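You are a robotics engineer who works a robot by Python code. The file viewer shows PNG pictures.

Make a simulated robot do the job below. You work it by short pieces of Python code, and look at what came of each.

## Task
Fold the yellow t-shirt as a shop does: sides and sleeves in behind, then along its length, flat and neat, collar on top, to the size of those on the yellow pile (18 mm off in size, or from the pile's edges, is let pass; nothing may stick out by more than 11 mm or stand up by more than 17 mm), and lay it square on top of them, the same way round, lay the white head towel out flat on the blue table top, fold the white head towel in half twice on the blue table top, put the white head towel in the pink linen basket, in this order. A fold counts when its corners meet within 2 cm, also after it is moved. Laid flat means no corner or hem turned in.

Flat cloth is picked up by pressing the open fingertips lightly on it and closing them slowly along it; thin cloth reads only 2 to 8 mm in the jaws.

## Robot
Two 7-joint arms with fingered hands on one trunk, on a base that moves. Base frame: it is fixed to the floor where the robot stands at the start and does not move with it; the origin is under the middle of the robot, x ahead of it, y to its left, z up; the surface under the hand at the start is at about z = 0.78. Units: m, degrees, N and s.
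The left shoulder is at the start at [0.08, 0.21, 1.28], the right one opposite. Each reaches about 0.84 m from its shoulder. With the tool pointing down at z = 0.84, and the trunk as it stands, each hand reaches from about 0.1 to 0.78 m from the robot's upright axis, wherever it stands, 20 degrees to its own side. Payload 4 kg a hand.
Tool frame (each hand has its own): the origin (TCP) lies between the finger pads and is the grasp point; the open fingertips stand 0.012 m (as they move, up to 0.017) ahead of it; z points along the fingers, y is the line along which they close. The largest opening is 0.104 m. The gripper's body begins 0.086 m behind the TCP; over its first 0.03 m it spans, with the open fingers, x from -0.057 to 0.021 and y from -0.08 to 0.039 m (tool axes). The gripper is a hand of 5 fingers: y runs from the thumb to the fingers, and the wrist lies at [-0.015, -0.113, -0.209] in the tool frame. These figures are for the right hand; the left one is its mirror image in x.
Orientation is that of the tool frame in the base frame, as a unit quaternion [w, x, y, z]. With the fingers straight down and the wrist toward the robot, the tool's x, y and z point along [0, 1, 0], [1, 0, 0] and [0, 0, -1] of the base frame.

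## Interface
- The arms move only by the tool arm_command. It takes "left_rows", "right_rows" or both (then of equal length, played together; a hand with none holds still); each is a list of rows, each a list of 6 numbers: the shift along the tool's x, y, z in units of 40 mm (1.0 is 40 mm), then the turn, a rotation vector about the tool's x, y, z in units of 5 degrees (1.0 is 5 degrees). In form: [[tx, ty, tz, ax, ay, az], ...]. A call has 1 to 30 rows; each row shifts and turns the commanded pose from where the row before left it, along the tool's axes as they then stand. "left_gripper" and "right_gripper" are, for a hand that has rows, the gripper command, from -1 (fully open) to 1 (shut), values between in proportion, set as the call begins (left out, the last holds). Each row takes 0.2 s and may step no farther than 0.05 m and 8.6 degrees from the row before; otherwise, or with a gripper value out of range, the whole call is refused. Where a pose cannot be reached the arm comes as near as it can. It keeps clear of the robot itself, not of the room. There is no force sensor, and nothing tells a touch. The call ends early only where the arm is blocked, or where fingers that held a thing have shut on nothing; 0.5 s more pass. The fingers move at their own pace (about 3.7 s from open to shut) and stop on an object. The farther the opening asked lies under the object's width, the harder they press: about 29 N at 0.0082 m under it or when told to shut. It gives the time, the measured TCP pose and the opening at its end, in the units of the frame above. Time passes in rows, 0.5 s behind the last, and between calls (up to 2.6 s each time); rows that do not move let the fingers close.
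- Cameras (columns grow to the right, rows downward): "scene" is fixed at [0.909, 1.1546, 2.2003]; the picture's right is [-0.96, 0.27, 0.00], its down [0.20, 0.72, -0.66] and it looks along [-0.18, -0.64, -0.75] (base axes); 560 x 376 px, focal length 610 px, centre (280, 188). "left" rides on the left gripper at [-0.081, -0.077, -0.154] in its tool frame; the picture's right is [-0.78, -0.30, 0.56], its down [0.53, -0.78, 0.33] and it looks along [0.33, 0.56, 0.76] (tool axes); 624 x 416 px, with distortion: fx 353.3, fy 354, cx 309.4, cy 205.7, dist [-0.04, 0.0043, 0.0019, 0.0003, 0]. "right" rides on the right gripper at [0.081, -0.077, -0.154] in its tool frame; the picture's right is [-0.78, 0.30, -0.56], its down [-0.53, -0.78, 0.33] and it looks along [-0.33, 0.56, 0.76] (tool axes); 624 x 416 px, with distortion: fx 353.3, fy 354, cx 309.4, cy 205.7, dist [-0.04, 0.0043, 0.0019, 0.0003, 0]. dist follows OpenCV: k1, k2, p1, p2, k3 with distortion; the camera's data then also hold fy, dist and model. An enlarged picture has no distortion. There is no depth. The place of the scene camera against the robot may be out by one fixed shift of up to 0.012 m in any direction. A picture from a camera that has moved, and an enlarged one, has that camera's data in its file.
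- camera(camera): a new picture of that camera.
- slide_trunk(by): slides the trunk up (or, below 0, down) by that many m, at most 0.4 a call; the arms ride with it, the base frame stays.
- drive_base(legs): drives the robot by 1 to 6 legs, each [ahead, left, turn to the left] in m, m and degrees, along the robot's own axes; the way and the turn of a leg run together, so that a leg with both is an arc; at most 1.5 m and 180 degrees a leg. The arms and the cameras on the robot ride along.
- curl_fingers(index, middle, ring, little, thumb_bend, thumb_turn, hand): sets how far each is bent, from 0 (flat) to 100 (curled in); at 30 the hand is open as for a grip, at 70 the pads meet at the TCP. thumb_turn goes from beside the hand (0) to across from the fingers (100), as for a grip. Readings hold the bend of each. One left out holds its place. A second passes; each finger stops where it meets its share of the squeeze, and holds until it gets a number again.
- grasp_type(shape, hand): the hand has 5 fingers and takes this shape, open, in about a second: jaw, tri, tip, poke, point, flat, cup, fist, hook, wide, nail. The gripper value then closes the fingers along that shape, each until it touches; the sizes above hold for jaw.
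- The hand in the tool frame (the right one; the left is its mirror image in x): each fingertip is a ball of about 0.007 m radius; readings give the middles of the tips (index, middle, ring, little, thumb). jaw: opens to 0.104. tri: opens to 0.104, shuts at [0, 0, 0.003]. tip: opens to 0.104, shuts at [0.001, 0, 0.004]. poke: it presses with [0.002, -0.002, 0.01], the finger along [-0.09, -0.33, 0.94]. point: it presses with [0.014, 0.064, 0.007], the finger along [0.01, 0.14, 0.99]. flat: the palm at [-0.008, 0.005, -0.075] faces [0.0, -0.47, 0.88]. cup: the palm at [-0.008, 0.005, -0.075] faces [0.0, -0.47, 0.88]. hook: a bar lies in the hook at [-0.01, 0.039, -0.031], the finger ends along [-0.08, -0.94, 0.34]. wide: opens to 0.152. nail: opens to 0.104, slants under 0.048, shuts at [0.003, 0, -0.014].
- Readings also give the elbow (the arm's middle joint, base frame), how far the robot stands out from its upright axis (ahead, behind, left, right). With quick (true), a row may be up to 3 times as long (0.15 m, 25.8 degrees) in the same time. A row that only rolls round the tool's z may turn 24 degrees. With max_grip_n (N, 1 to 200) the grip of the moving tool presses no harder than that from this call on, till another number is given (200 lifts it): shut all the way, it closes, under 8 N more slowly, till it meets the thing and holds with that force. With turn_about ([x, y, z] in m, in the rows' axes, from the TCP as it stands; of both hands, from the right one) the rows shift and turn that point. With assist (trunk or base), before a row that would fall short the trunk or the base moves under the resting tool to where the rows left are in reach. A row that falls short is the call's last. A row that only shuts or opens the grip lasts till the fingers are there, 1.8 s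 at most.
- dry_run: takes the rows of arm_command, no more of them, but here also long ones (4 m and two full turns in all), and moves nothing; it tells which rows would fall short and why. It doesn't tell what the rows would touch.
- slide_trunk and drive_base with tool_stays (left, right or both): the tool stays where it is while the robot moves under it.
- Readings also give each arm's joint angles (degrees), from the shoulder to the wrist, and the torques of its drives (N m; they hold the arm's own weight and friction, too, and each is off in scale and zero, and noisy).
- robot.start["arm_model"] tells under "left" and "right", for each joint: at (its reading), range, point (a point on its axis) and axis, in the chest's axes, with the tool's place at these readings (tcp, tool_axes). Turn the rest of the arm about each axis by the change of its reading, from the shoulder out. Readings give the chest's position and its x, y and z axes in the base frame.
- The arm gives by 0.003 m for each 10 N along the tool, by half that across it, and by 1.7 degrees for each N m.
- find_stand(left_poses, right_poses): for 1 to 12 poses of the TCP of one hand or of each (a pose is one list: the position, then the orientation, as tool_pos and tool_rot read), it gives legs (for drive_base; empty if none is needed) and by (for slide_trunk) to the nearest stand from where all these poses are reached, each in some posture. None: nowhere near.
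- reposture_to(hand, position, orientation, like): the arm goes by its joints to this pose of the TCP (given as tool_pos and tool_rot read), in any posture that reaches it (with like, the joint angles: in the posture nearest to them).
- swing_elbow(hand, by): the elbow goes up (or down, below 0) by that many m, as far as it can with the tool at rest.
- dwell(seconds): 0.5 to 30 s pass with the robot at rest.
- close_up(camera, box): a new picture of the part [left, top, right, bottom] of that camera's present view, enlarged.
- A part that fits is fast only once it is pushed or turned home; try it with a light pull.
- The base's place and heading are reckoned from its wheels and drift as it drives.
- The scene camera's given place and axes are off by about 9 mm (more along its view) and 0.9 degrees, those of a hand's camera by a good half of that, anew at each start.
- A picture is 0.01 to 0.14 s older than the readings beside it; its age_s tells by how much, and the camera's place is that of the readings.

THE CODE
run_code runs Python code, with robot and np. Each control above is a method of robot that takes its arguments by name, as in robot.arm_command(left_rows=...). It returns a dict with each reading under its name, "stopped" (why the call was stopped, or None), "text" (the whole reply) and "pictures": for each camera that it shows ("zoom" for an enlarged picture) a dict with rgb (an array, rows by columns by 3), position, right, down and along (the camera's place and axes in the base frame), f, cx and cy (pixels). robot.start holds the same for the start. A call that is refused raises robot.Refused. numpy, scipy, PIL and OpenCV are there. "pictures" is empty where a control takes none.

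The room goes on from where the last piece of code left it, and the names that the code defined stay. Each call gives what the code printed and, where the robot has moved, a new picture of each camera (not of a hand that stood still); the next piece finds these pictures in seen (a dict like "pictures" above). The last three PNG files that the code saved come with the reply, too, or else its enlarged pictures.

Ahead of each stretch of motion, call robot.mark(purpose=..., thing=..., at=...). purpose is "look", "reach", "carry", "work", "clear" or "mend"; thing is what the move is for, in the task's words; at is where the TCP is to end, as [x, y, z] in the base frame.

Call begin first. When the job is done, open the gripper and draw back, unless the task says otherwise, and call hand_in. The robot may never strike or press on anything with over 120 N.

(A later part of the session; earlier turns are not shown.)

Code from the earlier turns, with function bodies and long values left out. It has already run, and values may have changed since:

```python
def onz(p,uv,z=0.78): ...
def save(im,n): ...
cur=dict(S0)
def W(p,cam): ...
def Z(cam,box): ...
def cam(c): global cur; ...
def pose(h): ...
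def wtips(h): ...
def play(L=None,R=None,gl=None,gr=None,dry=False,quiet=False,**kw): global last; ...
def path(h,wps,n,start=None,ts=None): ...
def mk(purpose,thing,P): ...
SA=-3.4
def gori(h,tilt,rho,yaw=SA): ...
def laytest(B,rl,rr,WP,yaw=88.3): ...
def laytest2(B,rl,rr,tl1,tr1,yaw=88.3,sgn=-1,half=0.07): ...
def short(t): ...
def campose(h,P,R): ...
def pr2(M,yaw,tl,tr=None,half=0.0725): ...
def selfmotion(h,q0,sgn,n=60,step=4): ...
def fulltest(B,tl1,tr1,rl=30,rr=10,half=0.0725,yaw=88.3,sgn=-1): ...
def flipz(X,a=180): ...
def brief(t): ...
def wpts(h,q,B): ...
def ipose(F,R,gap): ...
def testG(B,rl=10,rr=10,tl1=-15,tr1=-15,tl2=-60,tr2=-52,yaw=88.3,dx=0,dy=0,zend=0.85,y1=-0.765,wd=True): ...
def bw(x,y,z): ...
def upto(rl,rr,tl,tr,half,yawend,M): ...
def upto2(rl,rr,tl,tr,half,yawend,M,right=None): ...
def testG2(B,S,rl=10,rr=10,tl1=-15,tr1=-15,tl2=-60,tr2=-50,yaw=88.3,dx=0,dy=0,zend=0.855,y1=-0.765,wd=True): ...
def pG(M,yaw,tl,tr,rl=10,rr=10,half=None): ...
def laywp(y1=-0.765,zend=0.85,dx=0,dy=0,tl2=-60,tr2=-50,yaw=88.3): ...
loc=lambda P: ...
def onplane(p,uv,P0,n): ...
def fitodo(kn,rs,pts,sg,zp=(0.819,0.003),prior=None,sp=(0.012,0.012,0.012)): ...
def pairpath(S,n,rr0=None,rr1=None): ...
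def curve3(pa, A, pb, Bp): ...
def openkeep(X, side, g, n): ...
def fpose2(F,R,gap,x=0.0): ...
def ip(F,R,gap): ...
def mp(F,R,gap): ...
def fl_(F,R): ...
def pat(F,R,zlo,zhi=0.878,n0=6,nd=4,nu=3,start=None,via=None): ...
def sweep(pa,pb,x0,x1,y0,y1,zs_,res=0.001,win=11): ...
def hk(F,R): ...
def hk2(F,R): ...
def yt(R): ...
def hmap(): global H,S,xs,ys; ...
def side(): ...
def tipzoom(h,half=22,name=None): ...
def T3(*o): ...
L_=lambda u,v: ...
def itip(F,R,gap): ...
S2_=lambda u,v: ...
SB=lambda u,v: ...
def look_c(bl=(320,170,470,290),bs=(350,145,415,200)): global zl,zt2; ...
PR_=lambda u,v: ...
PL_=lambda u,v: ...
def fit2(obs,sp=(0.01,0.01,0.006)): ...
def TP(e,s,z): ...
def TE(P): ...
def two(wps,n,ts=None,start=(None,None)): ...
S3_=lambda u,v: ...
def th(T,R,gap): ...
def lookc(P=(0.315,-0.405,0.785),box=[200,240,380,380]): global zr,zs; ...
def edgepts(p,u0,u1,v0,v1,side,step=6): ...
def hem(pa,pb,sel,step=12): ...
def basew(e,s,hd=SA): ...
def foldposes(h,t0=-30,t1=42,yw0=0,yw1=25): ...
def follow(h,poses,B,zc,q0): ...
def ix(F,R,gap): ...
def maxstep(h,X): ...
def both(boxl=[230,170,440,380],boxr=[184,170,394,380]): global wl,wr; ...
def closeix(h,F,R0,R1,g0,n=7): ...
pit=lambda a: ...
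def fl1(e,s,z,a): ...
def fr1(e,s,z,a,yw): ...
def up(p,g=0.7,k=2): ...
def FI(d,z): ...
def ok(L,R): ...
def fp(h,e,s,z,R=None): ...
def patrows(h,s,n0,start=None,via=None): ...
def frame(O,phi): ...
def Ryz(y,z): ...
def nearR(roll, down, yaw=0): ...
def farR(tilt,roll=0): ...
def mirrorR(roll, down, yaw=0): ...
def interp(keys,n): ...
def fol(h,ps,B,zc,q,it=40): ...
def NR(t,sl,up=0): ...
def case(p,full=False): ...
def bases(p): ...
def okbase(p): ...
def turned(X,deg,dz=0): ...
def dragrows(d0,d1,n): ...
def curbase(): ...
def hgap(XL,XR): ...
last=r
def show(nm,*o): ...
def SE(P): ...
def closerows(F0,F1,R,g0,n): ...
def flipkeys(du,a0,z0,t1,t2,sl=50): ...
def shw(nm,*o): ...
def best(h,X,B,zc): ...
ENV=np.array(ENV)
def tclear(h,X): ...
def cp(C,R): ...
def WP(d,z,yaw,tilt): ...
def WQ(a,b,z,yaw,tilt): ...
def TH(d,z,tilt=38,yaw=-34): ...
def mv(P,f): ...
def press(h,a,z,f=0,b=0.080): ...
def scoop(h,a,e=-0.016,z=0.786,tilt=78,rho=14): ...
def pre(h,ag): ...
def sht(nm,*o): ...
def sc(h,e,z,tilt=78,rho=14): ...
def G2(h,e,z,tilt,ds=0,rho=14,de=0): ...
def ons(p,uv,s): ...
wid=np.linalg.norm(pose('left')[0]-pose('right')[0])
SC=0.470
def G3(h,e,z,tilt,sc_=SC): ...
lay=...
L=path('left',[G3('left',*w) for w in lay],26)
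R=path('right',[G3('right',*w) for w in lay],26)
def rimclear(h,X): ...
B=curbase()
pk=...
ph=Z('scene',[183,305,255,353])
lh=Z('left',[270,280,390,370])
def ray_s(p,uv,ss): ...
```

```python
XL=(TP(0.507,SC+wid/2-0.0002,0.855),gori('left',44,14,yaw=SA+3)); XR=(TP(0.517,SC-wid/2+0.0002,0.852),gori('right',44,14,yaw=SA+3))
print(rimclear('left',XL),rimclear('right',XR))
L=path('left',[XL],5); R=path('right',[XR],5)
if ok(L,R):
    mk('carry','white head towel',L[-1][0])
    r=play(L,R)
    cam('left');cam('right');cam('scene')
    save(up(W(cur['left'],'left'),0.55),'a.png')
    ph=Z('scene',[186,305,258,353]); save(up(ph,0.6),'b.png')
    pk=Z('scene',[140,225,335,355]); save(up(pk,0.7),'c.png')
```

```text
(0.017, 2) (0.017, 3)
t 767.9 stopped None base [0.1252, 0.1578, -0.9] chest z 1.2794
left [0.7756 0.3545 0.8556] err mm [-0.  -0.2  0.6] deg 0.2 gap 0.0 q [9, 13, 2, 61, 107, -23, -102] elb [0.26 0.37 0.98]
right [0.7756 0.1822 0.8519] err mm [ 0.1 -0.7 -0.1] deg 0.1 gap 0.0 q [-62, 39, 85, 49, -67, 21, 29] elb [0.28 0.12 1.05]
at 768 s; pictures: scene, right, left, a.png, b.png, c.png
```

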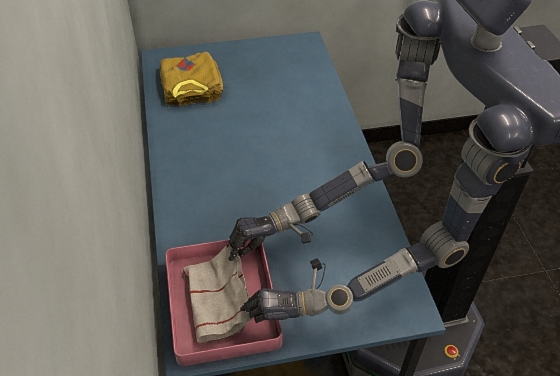

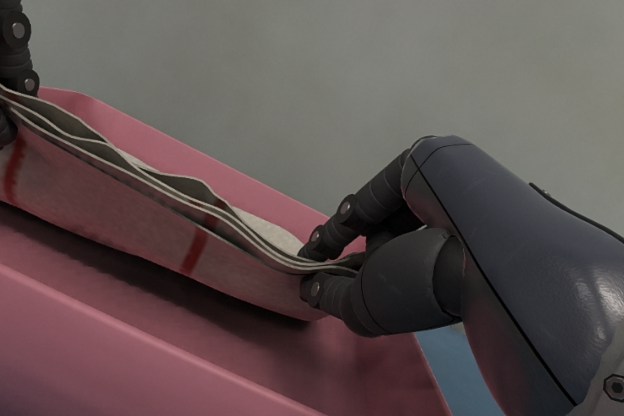

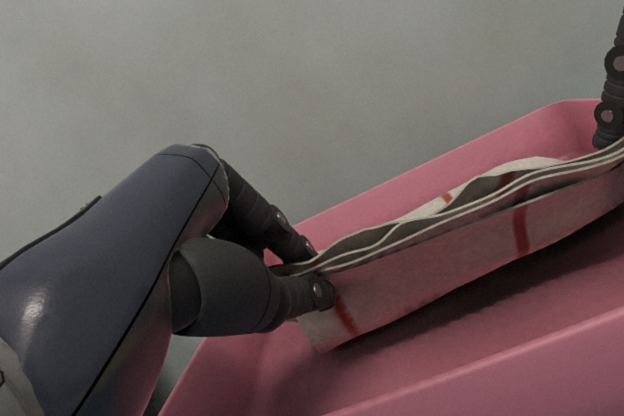

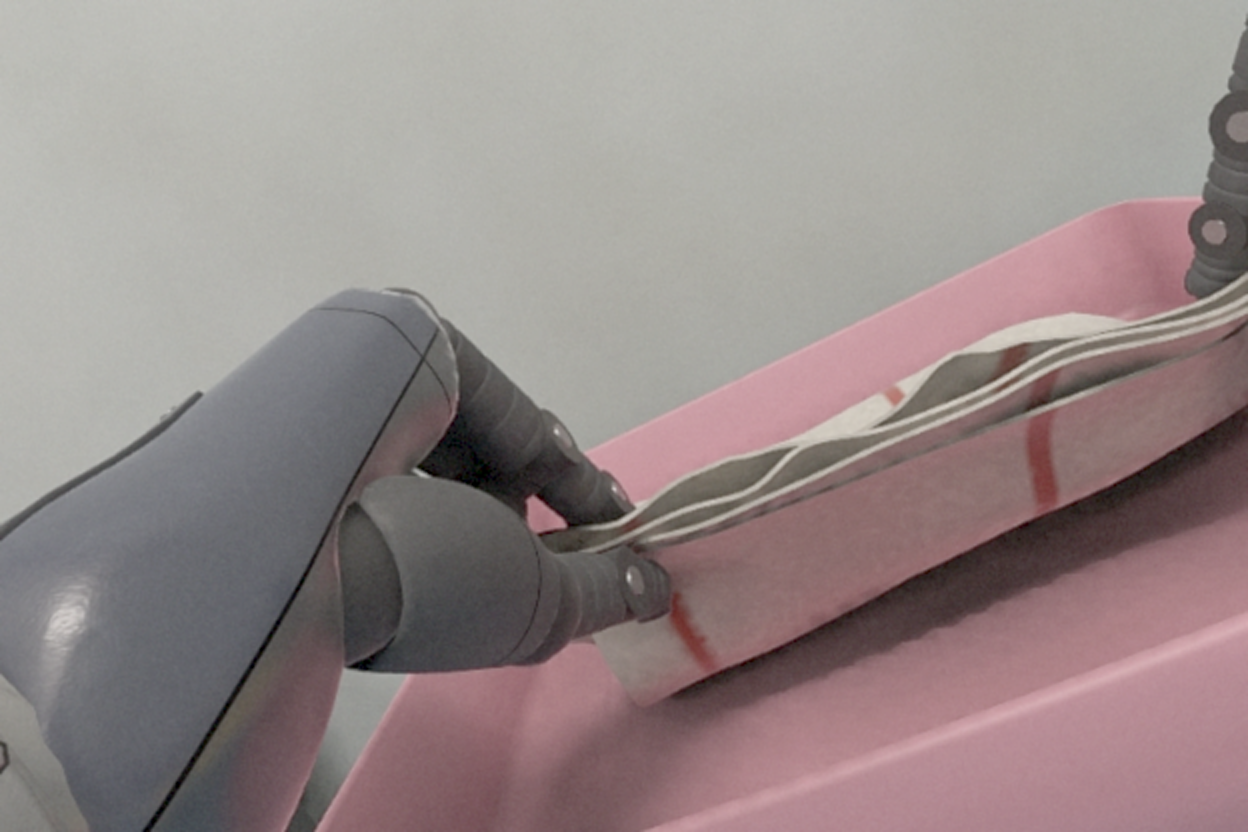

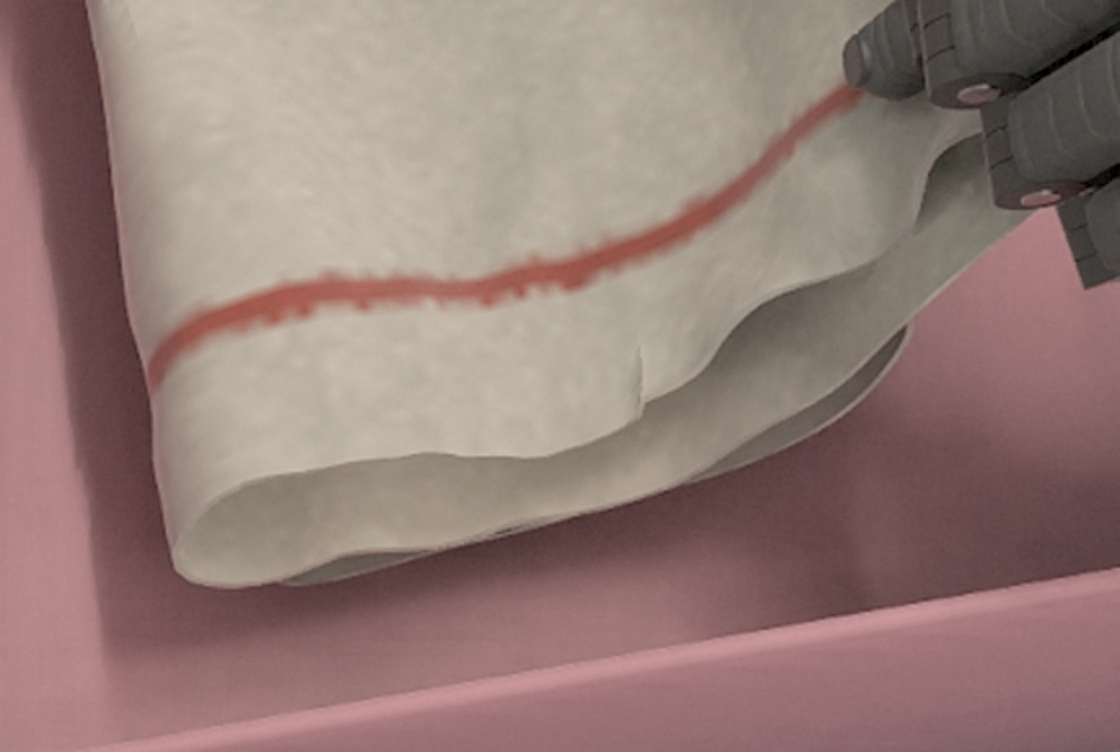

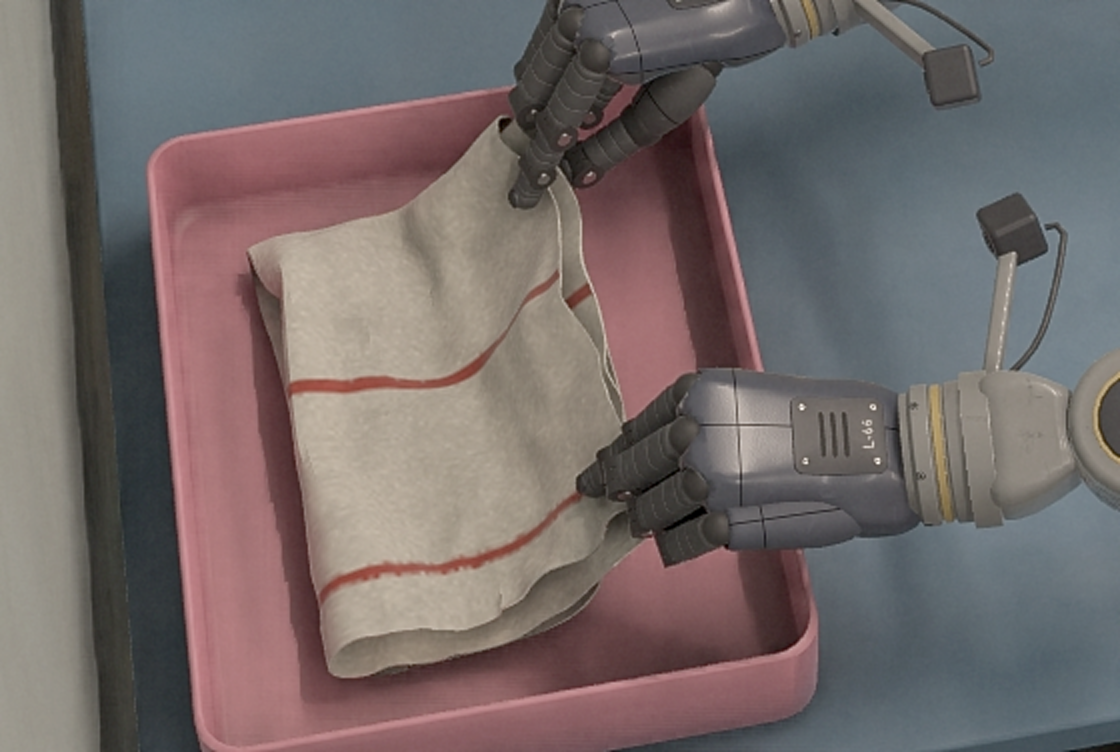

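```python
pc=TE((wtips('left')[0]+wtips('left')[4])/2); print(np.round(pc,4))
lw=W(cur['left'],'left')
lh=Z('left',[270,280,390,370]); save(up(lh,0.55),'a.png')
def prof(nm,pts,s):
    P=np.array([TE(ons(ph,uv,s))[[0,2]] for uv in pts]); print(nm,s,P.round(3).tolist()); return P
RI=prof('RI',[(1030,210),(905,320),(790,412),(690,480),(560,520),(440,548),(280,582),(200,582),(172,555)],0.588)
for s in(0.576,0.581):
    LB=prof('LB',[(908,330),(890,367),(850,405),(780,447),(690,483),(440,550),(310,586)],s)
RO=prof('RO',[(975,135),(935,165),(915,230),(870,263),(760,303),(705,372),(643,403),(545,457),(430,453),(260,478),(190,515),(172,555)],0.58)
```

```text
[0.5096 0.5536 0.8515]
RI 0.588 [[0.499, 0.865], [0.52, 0.837], [0.54, 0.814], [0.557, 0.797], [0.579, 0.792], [0.599, 0.789], [0.625, 0.787], [0.638, 0.792], [0.642, 0.802]]
LB 0.576 [[0.518, 0.812], [0.522, 0.801], [0.529, 0.791], [0.541, 0.781], [0.557, 0.775], [0.599, 0.767], [0.621, 0.762]]
LB 0.581 [[0.519, 0.821], [0.522, 0.81], [0.529, 0.8], [0.541, 0.79], [0.557, 0.784], [0.599, 0.776], [0.621, 0.772]]
RO 0.58 [[0.506, 0.877], [0.512, 0.87], [0.516, 0.851], [0.524, 0.843], [0.542, 0.836], [0.552, 0.817], [0.563, 0.811], [0.58, 0.799], [0.598, 0.807], [0.626, 0.808], [0.638, 0.8], [0.642, 0.788]]
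at 768 s; pictures: a.png
```

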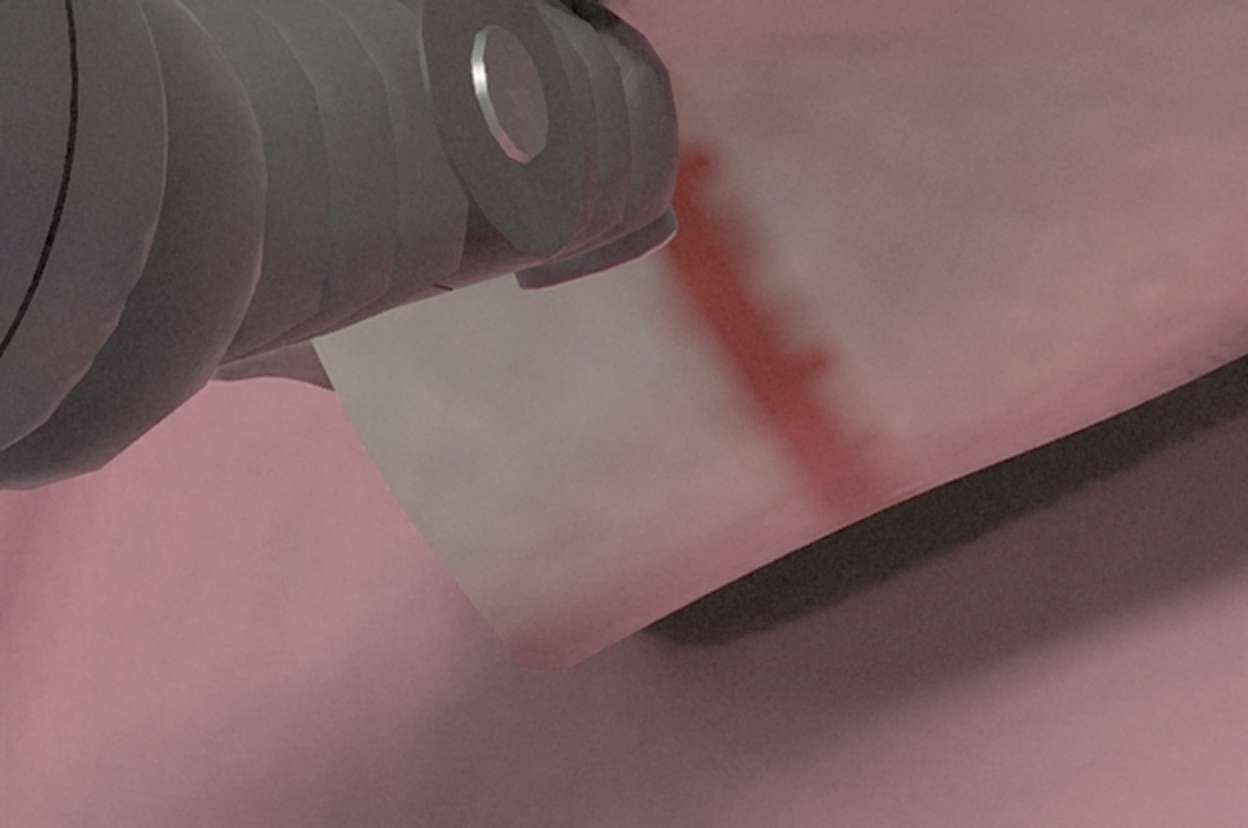

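```python
def GL(e,z,t): return (TP(e,SC+wid/2-0.0002,z),gori('left',t,14,yaw=SA+3))
def GR(e,z,t): return (TP(e,SC-wid/2+0.0002,z),gori('right',t,14,yaw=SA+3))
L=path('left',[GL(0.499,0.837,36),GL(0.494,0.821,29)],8); R=path('right',[GR(0.510,0.837,37),GR(0.506,0.823,31)],8)
print([rimclear('left',X) for X in L],[rimclear('right',X) for X in R],hgap(L[-1],R[-1]))
if min(rimclear('left',X)[0] for X in L)>0.007 and min(rimclear('right',X)[0] for X in R)>0.007 and ok(L,R):
    mk('carry','white head towel',L[-1][0])
    r=play(L,R)
    cam('left');cam('right');cam('scene')
    save(up(W(cur['left'],'left'),0.55),'a.png')
    ph=Z('scene',[190,307,262,355]); save(up(ph,0.6),'b.png')
    save(up(W(cur['right'],'right'),0.55),'c.png')
```

```text
[(0.016, 2), (0.013, 2), (0.009, 2), (0.006, 2), (0.003, 2), (-0.0, 2), (-0.002, 2), (-0.003, 2)] [(0.017, 3), (0.016, 3), (0.014, 3), (0.012, 3), (0.011, 3), (0.009, 3), (0.007, 3), (0.006, 3)] 0.02928846812066327
at 768 s; pictures: none, as the robot has not moved
```

```python
def GL(e,z,t,y=3): return (TP(e,SC+wid/2-0.0002,z),gori('left',t,14,yaw=SA+y))
def GR(e,z,t,y=3): return (TP(e,SC-wid/2+0.0002,z),gori('right',t,14,yaw=SA+y))
L=path('left',[GL(0.533,0.878,38,2),GL(0.565,0.892,30,1),GL(0.617,0.892,27,0)],12)
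R=path('right',[GR(0.539,0.877,38,2),GR(0.567,0.892,30,1),GR(0.612,0.892,27,0)],12)
B=curbase()
for h,X in(('left',L),('right',R)):
    ms,qs=fol(h,X,B,1.28,last[h+'_joint angles']); print(h,[round(float(m[0])) for m in ms])
if ok(L,R):
    mk('mend','white head towel',L[-1][0])
    r=play(L,R)
    cam('left');cam('right');cam('scene')
    save(up(W(cur['left'],'left'),0.55),'a.png')
    ph=Z('scene',[165,298,240,348]); save(up(ph,0.6),'b.png')
    pk=Z('scene',[140,225,335,355]); save(up(pk,0.7),'c.png')
```

```text
left [58, 58, 59, 59, 58, 57, 55, 51, 47, 42, 38, 35]
right [45, 47, 48, 48, 49, 48, 47, 44, 39, 35, 31, 28]
t 770.9 stopped None base [0.1252, 0.1578, -0.9] chest z 1.2788
left [0.8852 0.348  0.8928] err mm [-0.2 -0.2  0.8] deg 0.2 gap 0.0 q [10, 41, -5, 41, 51, -26, -41] elb [0.39 0.4  1.04]
right [0.8708 0.1773 0.8924] err mm [0.5 0.1 0.4] deg 0.2 gap 0.0 q [-31, 46, 26, 35, -43, -14, 40] elb [0.38 0.06 1.06]
at 771 s; pictures: scene, right, left, a.png, b.png, c.png
```

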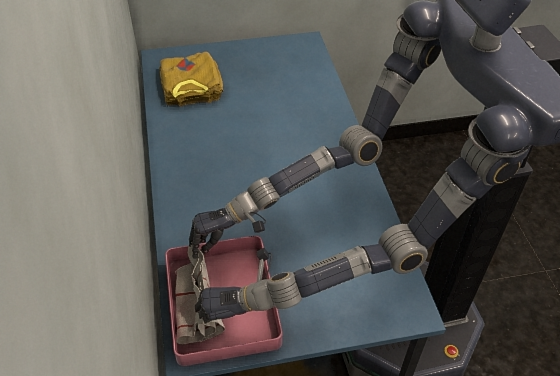

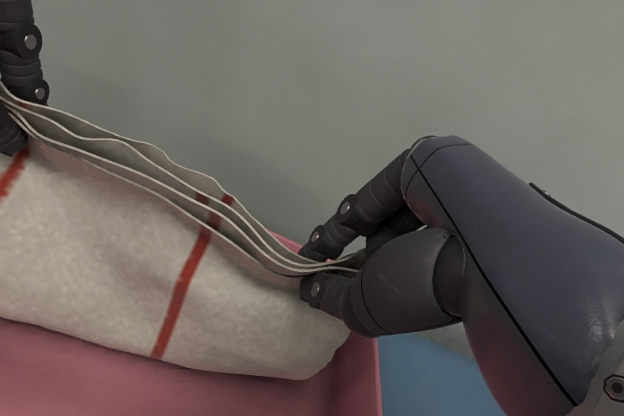

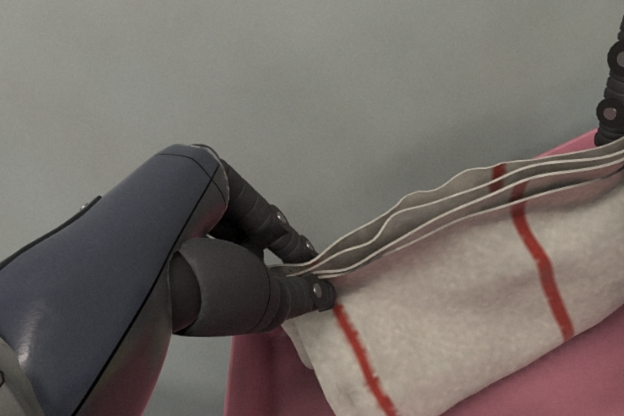

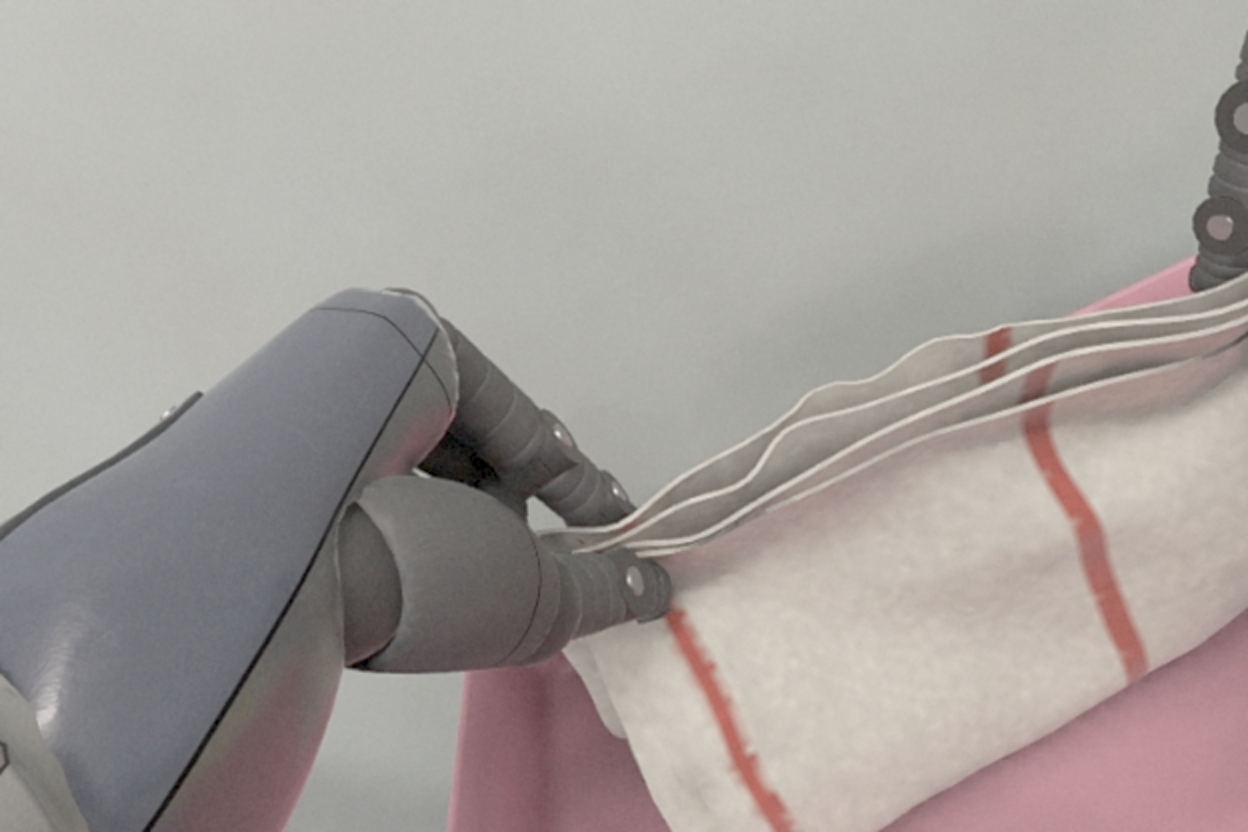

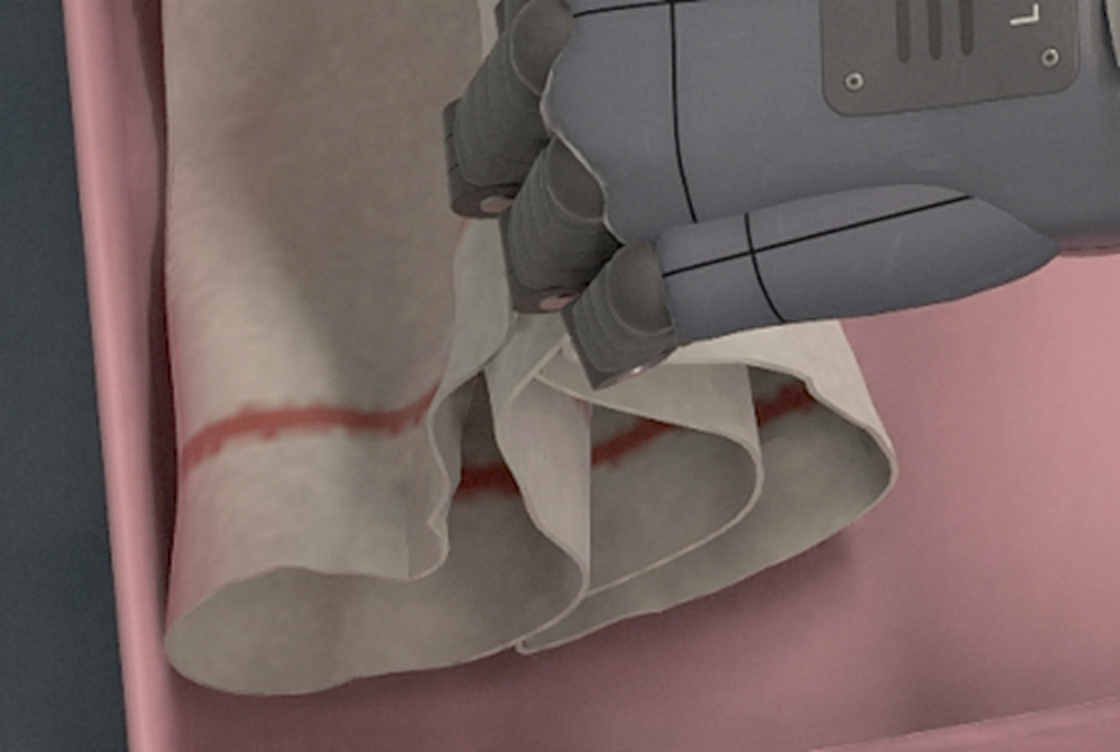

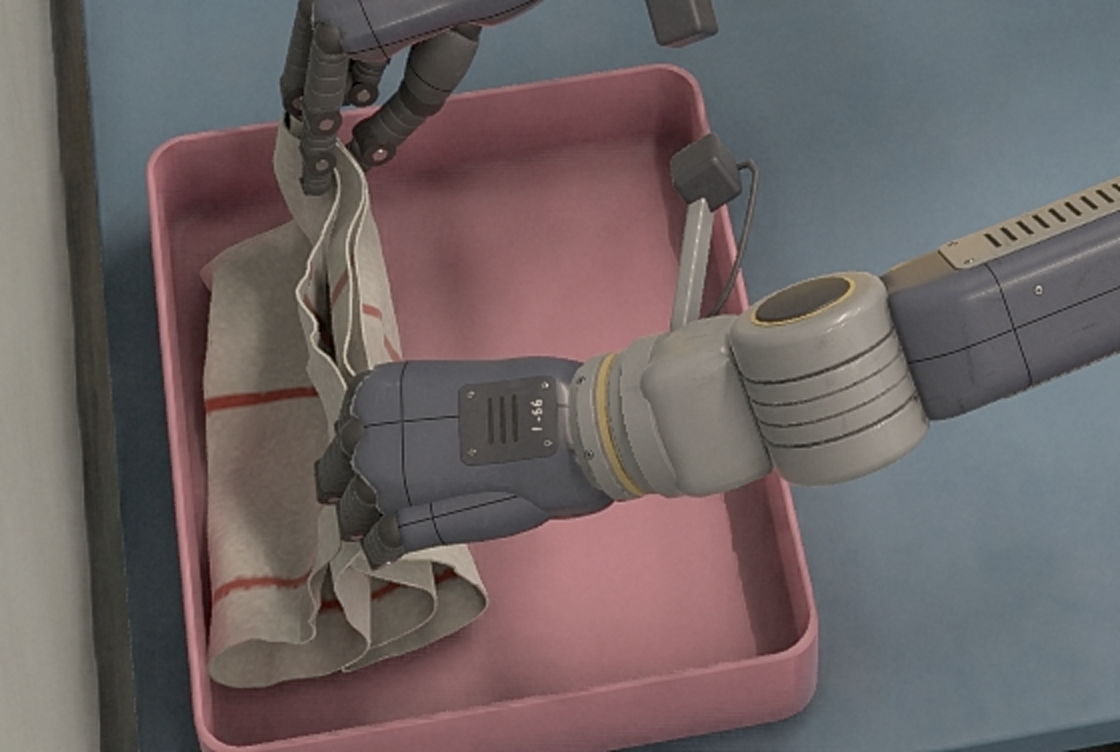

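```python
print('low loop',np.round(TE(onz(ph,np.array((520,648))/2,0.786)),3),'top loop',np.round(TE(onz(ph,np.array((168,645))/2,0.80)),3))
L=path('left',[GL(0.628,0.925,32,0),GL(0.660,0.947,38,-1)],8)
R=path('right',[GR(0.622,0.925,32,0),GR(0.645,0.945,38,-1)],8)
for h,X in(('left',L),('right',R)):
    ms,qs=fol(h,X,B,1.28,last[h+'_joint angles']); print(h,[round(float(m[0])) for m in ms])
print(np.linalg.norm(L[-1][0]-R[-1][0]))
if ok(L,R):
    mk('mend','white head towel',L[-1][0])
    r=play(L,R)
    cam('left');cam('right');cam('scene')
    save(up(W(cur['left'],'left'),0.55),'a.png')
    ph=Z('scene',[155,293,230,343+5]); save(up(ph,0.6),'b.png')
    pk=Z('scene',[130,215,325,355]); save(up(pk,0.7),'c.png')
```

```text
low loop [0.636 0.582 0.786] top loop [0.694 0.578 0.8  ]
left [36, 37, 38, 38, 36, 33, 30, 27]
right [29, 31, 32, 32, 31, 30, 27, 26]
0.17217436962144841
t 773.6 stopped None base [0.1252, 0.1578, -0.9] chest z 1.2794
left [0.9291 0.3455 0.9471] err mm [ 0.7 -0.1  0.1] deg 0.3 gap 0.0 q [9, 48, -3, 34, 78, -22, -69] elb [0.42 0.4  1.06]
right [0.9032 0.1749 0.9447] err mm [-0.  -0.4 -0.3] deg 0.3 gap 0.0 q [-32, 50, 32, 32, -94, -7, 83] elb [0.39 0.07 1.07]
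at 774 s; pictures: scene, right, left, a.png, b.png, c.png
```

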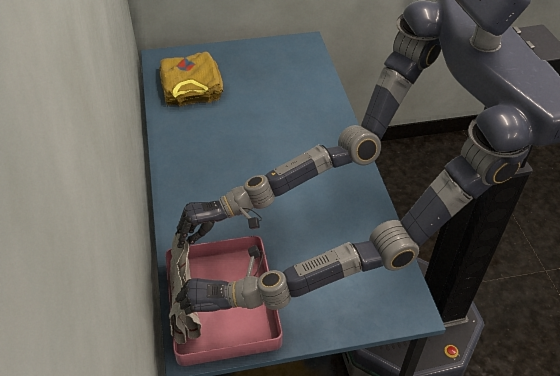

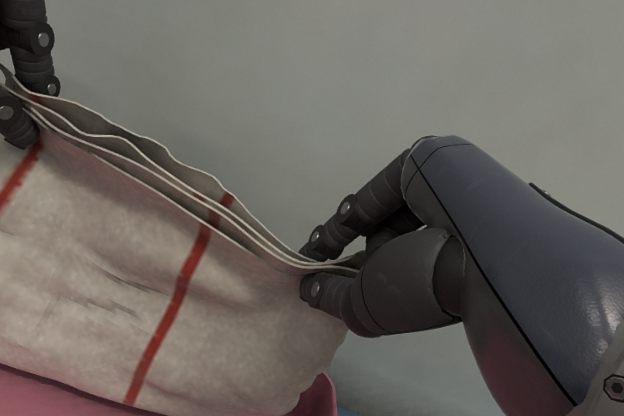

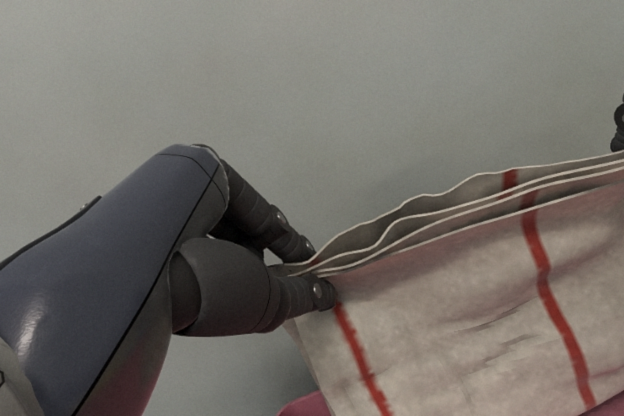

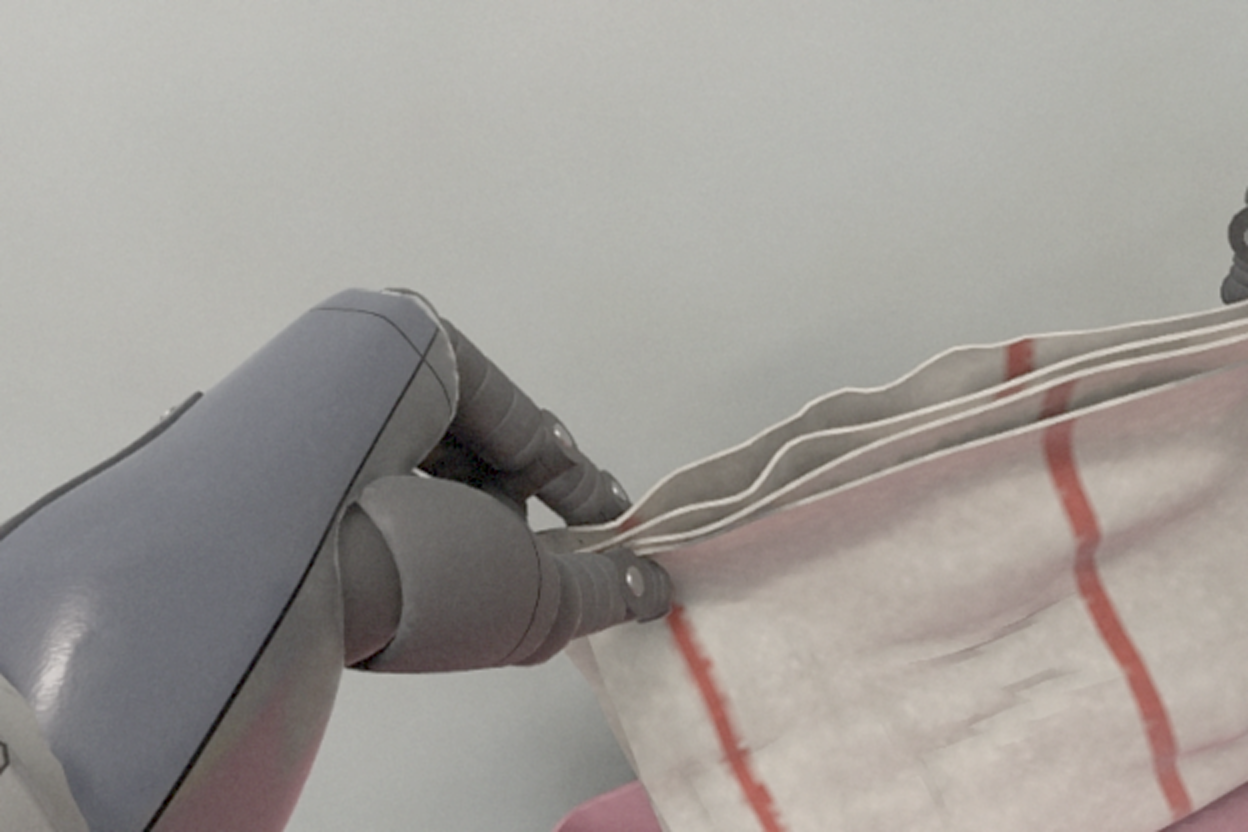

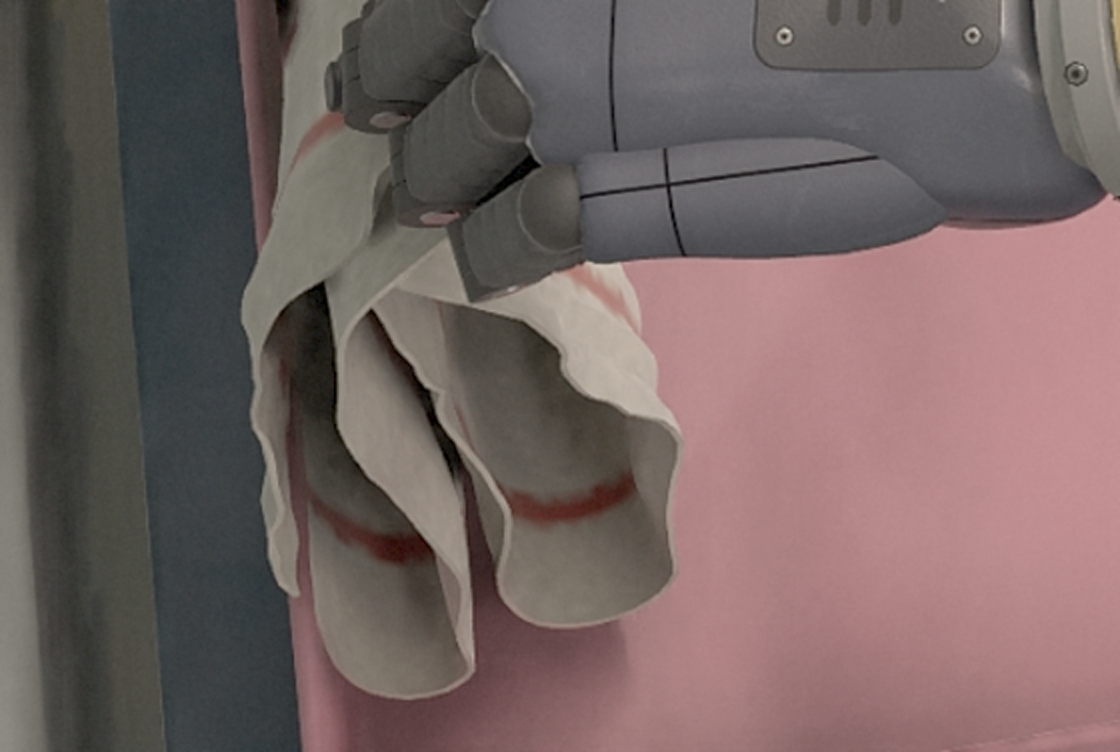

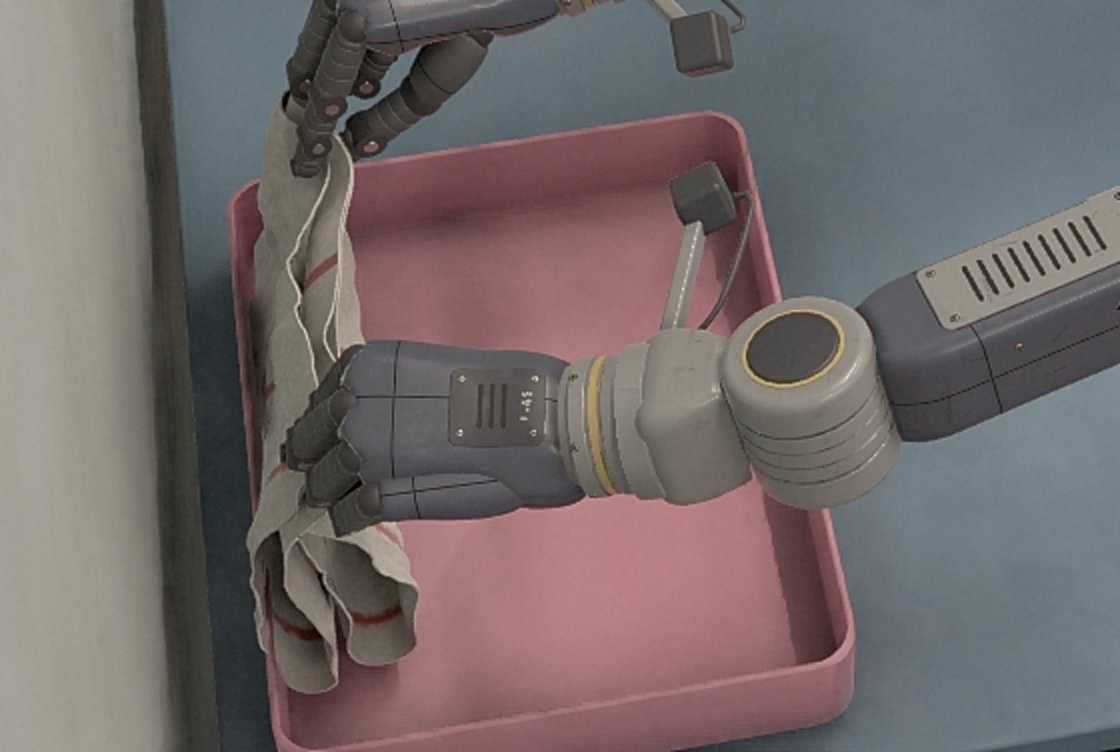

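```python
print('low loop',[np.round(TE(ons(ph,(570,625),s)),3) for s in(0.578,0.585)],'top loop',[np.round(TE(ons(ph,(400,696),s)),3) for s in(0.585,0.592)])
L=path('left',[GL(0.650,0.932,39,-1),GL(0.618,0.915,41,0),GL(0.578,0.895,43,1),GL(0.54,0.874,44,2),GL(0.510,0.854,44,2)],15)
R=path('right',[GR(0.640,0.932,39,-1),GR(0.614,0.915,41,0),GR(0.579,0.895,43,1),GR(0.545,0.873,44,2),GR(0.519,0.851,44,2)],15)
print(min(rimclear('left',X)[0] for X in L),min(rimclear('right',X)[0] for X in R))
if ok(L,R):
    mk('carry','white head towel',L[-1][0])
    r=play(L,R)
    cam('left');cam('right');cam('scene')
    save(up(W(cur['left'],'left'),0.55),'a.png')
    ph=Z('scene',[186,305,258,353]); save(up(ph,0.6),'b.png')
    pk=Z('scene',[140,225,335,355]); save(up(pk,0.7),'c.png')
```

```text
low loop [array([0.651, 0.578, 0.797]), array([0.65 , 0.585, 0.809])] top loop [array([0.684, 0.585, 0.794]), array([0.683, 0.592, 0.807])]
0.018 0.016
t 777.9 stopped None base [0.1252, 0.1578, -0.9] chest z 1.2794
left [0.7783 0.3541 0.8542] err mm [-0.3 -0.4  0.2] deg 0.2 gap 0.0 q [4, 14, 10, 60, 103, -26, -101] elb [0.27 0.37 0.98]
right [0.778  0.1817 0.8515] err mm [ 0.5 -1.1  0.5] deg 0.3 gap 0.0 q [-25, 23, -5, 48, -117, -21, 134] elb [ 0.3  -0.01  1.  ]
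at 778 s; pictures: scene, right, left, a.png, b.png, c.png
```

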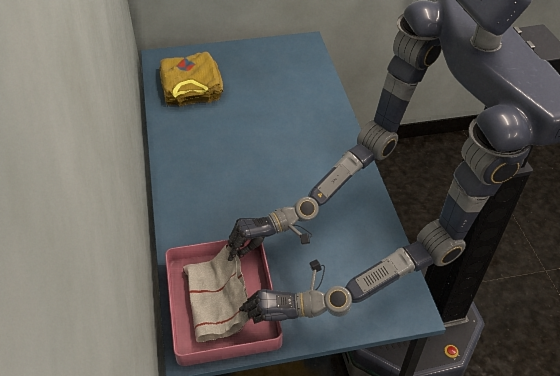

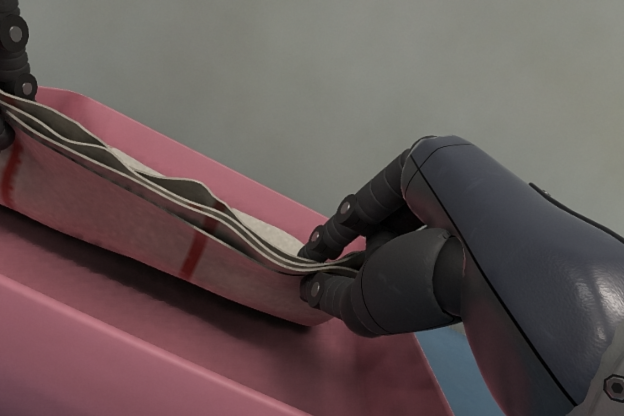

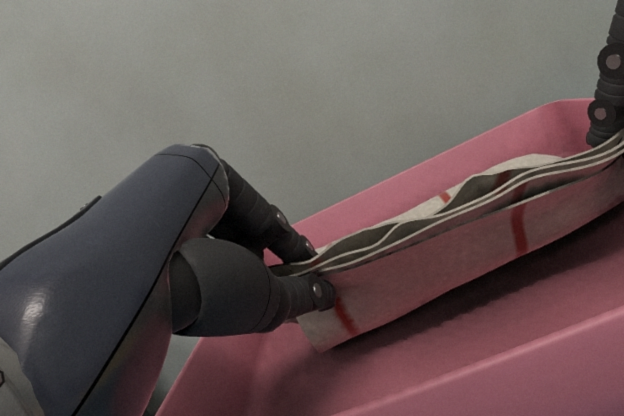

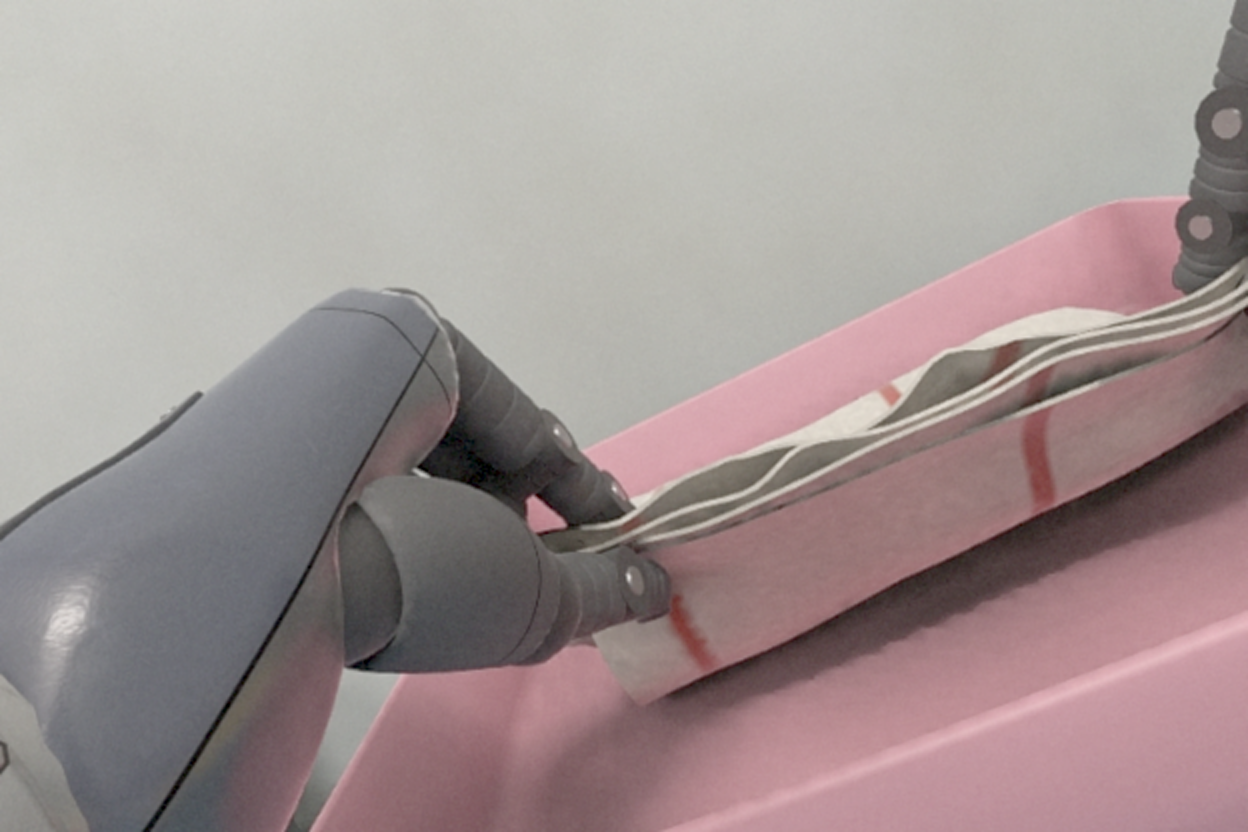

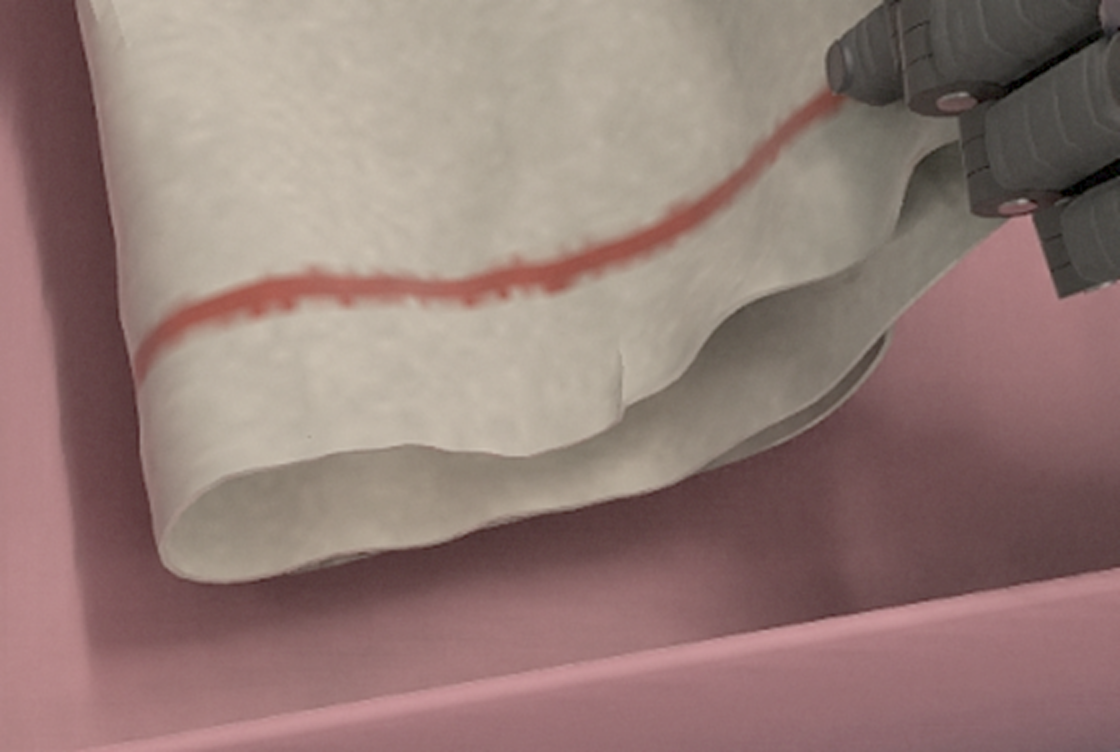

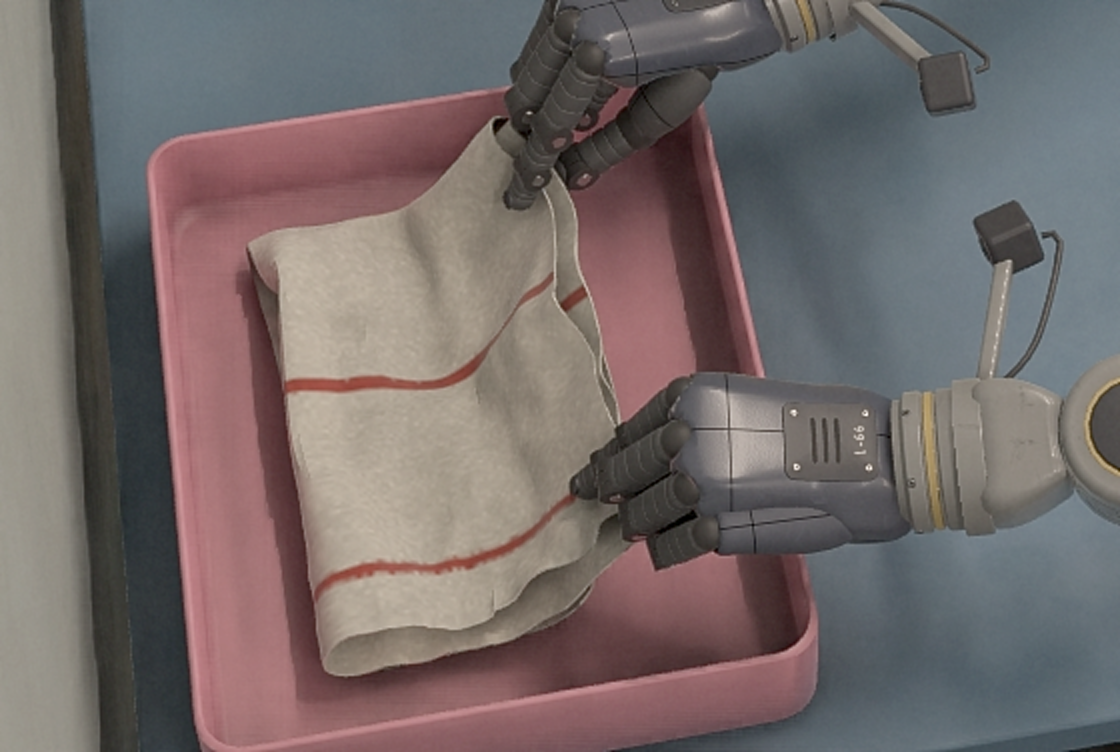

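```python
def camview(h,X,P):
    sx=-1 if h=='left' else 1
    C=X[0]+X[1].apply([0.081*sx,-0.077,-0.154])
    rt=X[1].apply([-0.78,0.30*sx,-0.56*sx]); dn=X[1].apply([-0.53*sx,-0.78,0.33]); al=X[1].apply([-0.33*sx,0.56,0.76])
    d=np.array(P)-C; uv=np.array([309.4+353*d@rt/(d@al),205.7+354*d@dn/(d@al)])
    c=TE(C); p=TE(P); t=(0.432-c[0])/(p[0]-c[0]); zr=c[2]+t*(p[2]-c[2])
    return uv.round(),np.round(c,3),('z at rim',round(float(zr),3) if 0<t<1 else None)
Pc=TP(0.468,0.583,0.786)
for e,s,z,t in((0.47,0.57,0.90,20),(0.48,0.58,0.90,10),(0.47,0.60,0.90,10),(0.46,0.60,0.90,0),(0.45,0.60,0.91,-5)):
    print((e,s,z,t),camview('left',(TP(e,s,z),gori('left',t,14)),Pc))
for e,s,z,t,y in((0.47,0.40,0.90,20,25),(0.47,0.42,0.90,15,35),(0.46,0.40,0.91,20,45)):
    print((e,s,z,t,y),camview('right',(TP(e,s,z),gori('right',t,14,yaw=SA+y)),Pc))
```

```text
(0.47, 0.57, 0.9, 20) (array([363., 372.]), array([0.34 , 0.529, 1.032]), ('z at rim', 0.855))
(0.48, 0.58, 0.9, 10) (array([372., 354.]), array([0.375, 0.539, 1.053]), ('z at rim', 0.889))
(0.47, 0.6, 0.9, 10) (array([391., 331.]), array([0.365, 0.559, 1.053]), ('z at rim', 0.879))
(0.46, 0.6, 0.9, 0) (array([376., 295.]), array([0.383, 0.559, 1.069]), ('z at rim', 0.906))
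(0.45, 0.6, 0.91, -5) (array([368., 275.]), array([0.388, 0.559, 1.085]), ('z at rim', 0.921))
(0.47, 0.4, 0.9, 20, 25) (array([ 83., 201.]), array([0.335, 0.382, 1.032]), ('z at rim', 0.852))
(0.47, 0.42, 0.9, 15, 35) (array([139., 193.]), array([0.35 , 0.386, 1.043]), ('z at rim', 0.864))
(0.46, 0.4, 0.91, 20, 45) (array([166., 193.]), array([0.339, 0.337, 1.042]), ('z at rim', 0.857))
at 778 s; pictures: none, as the robot has not moved
```

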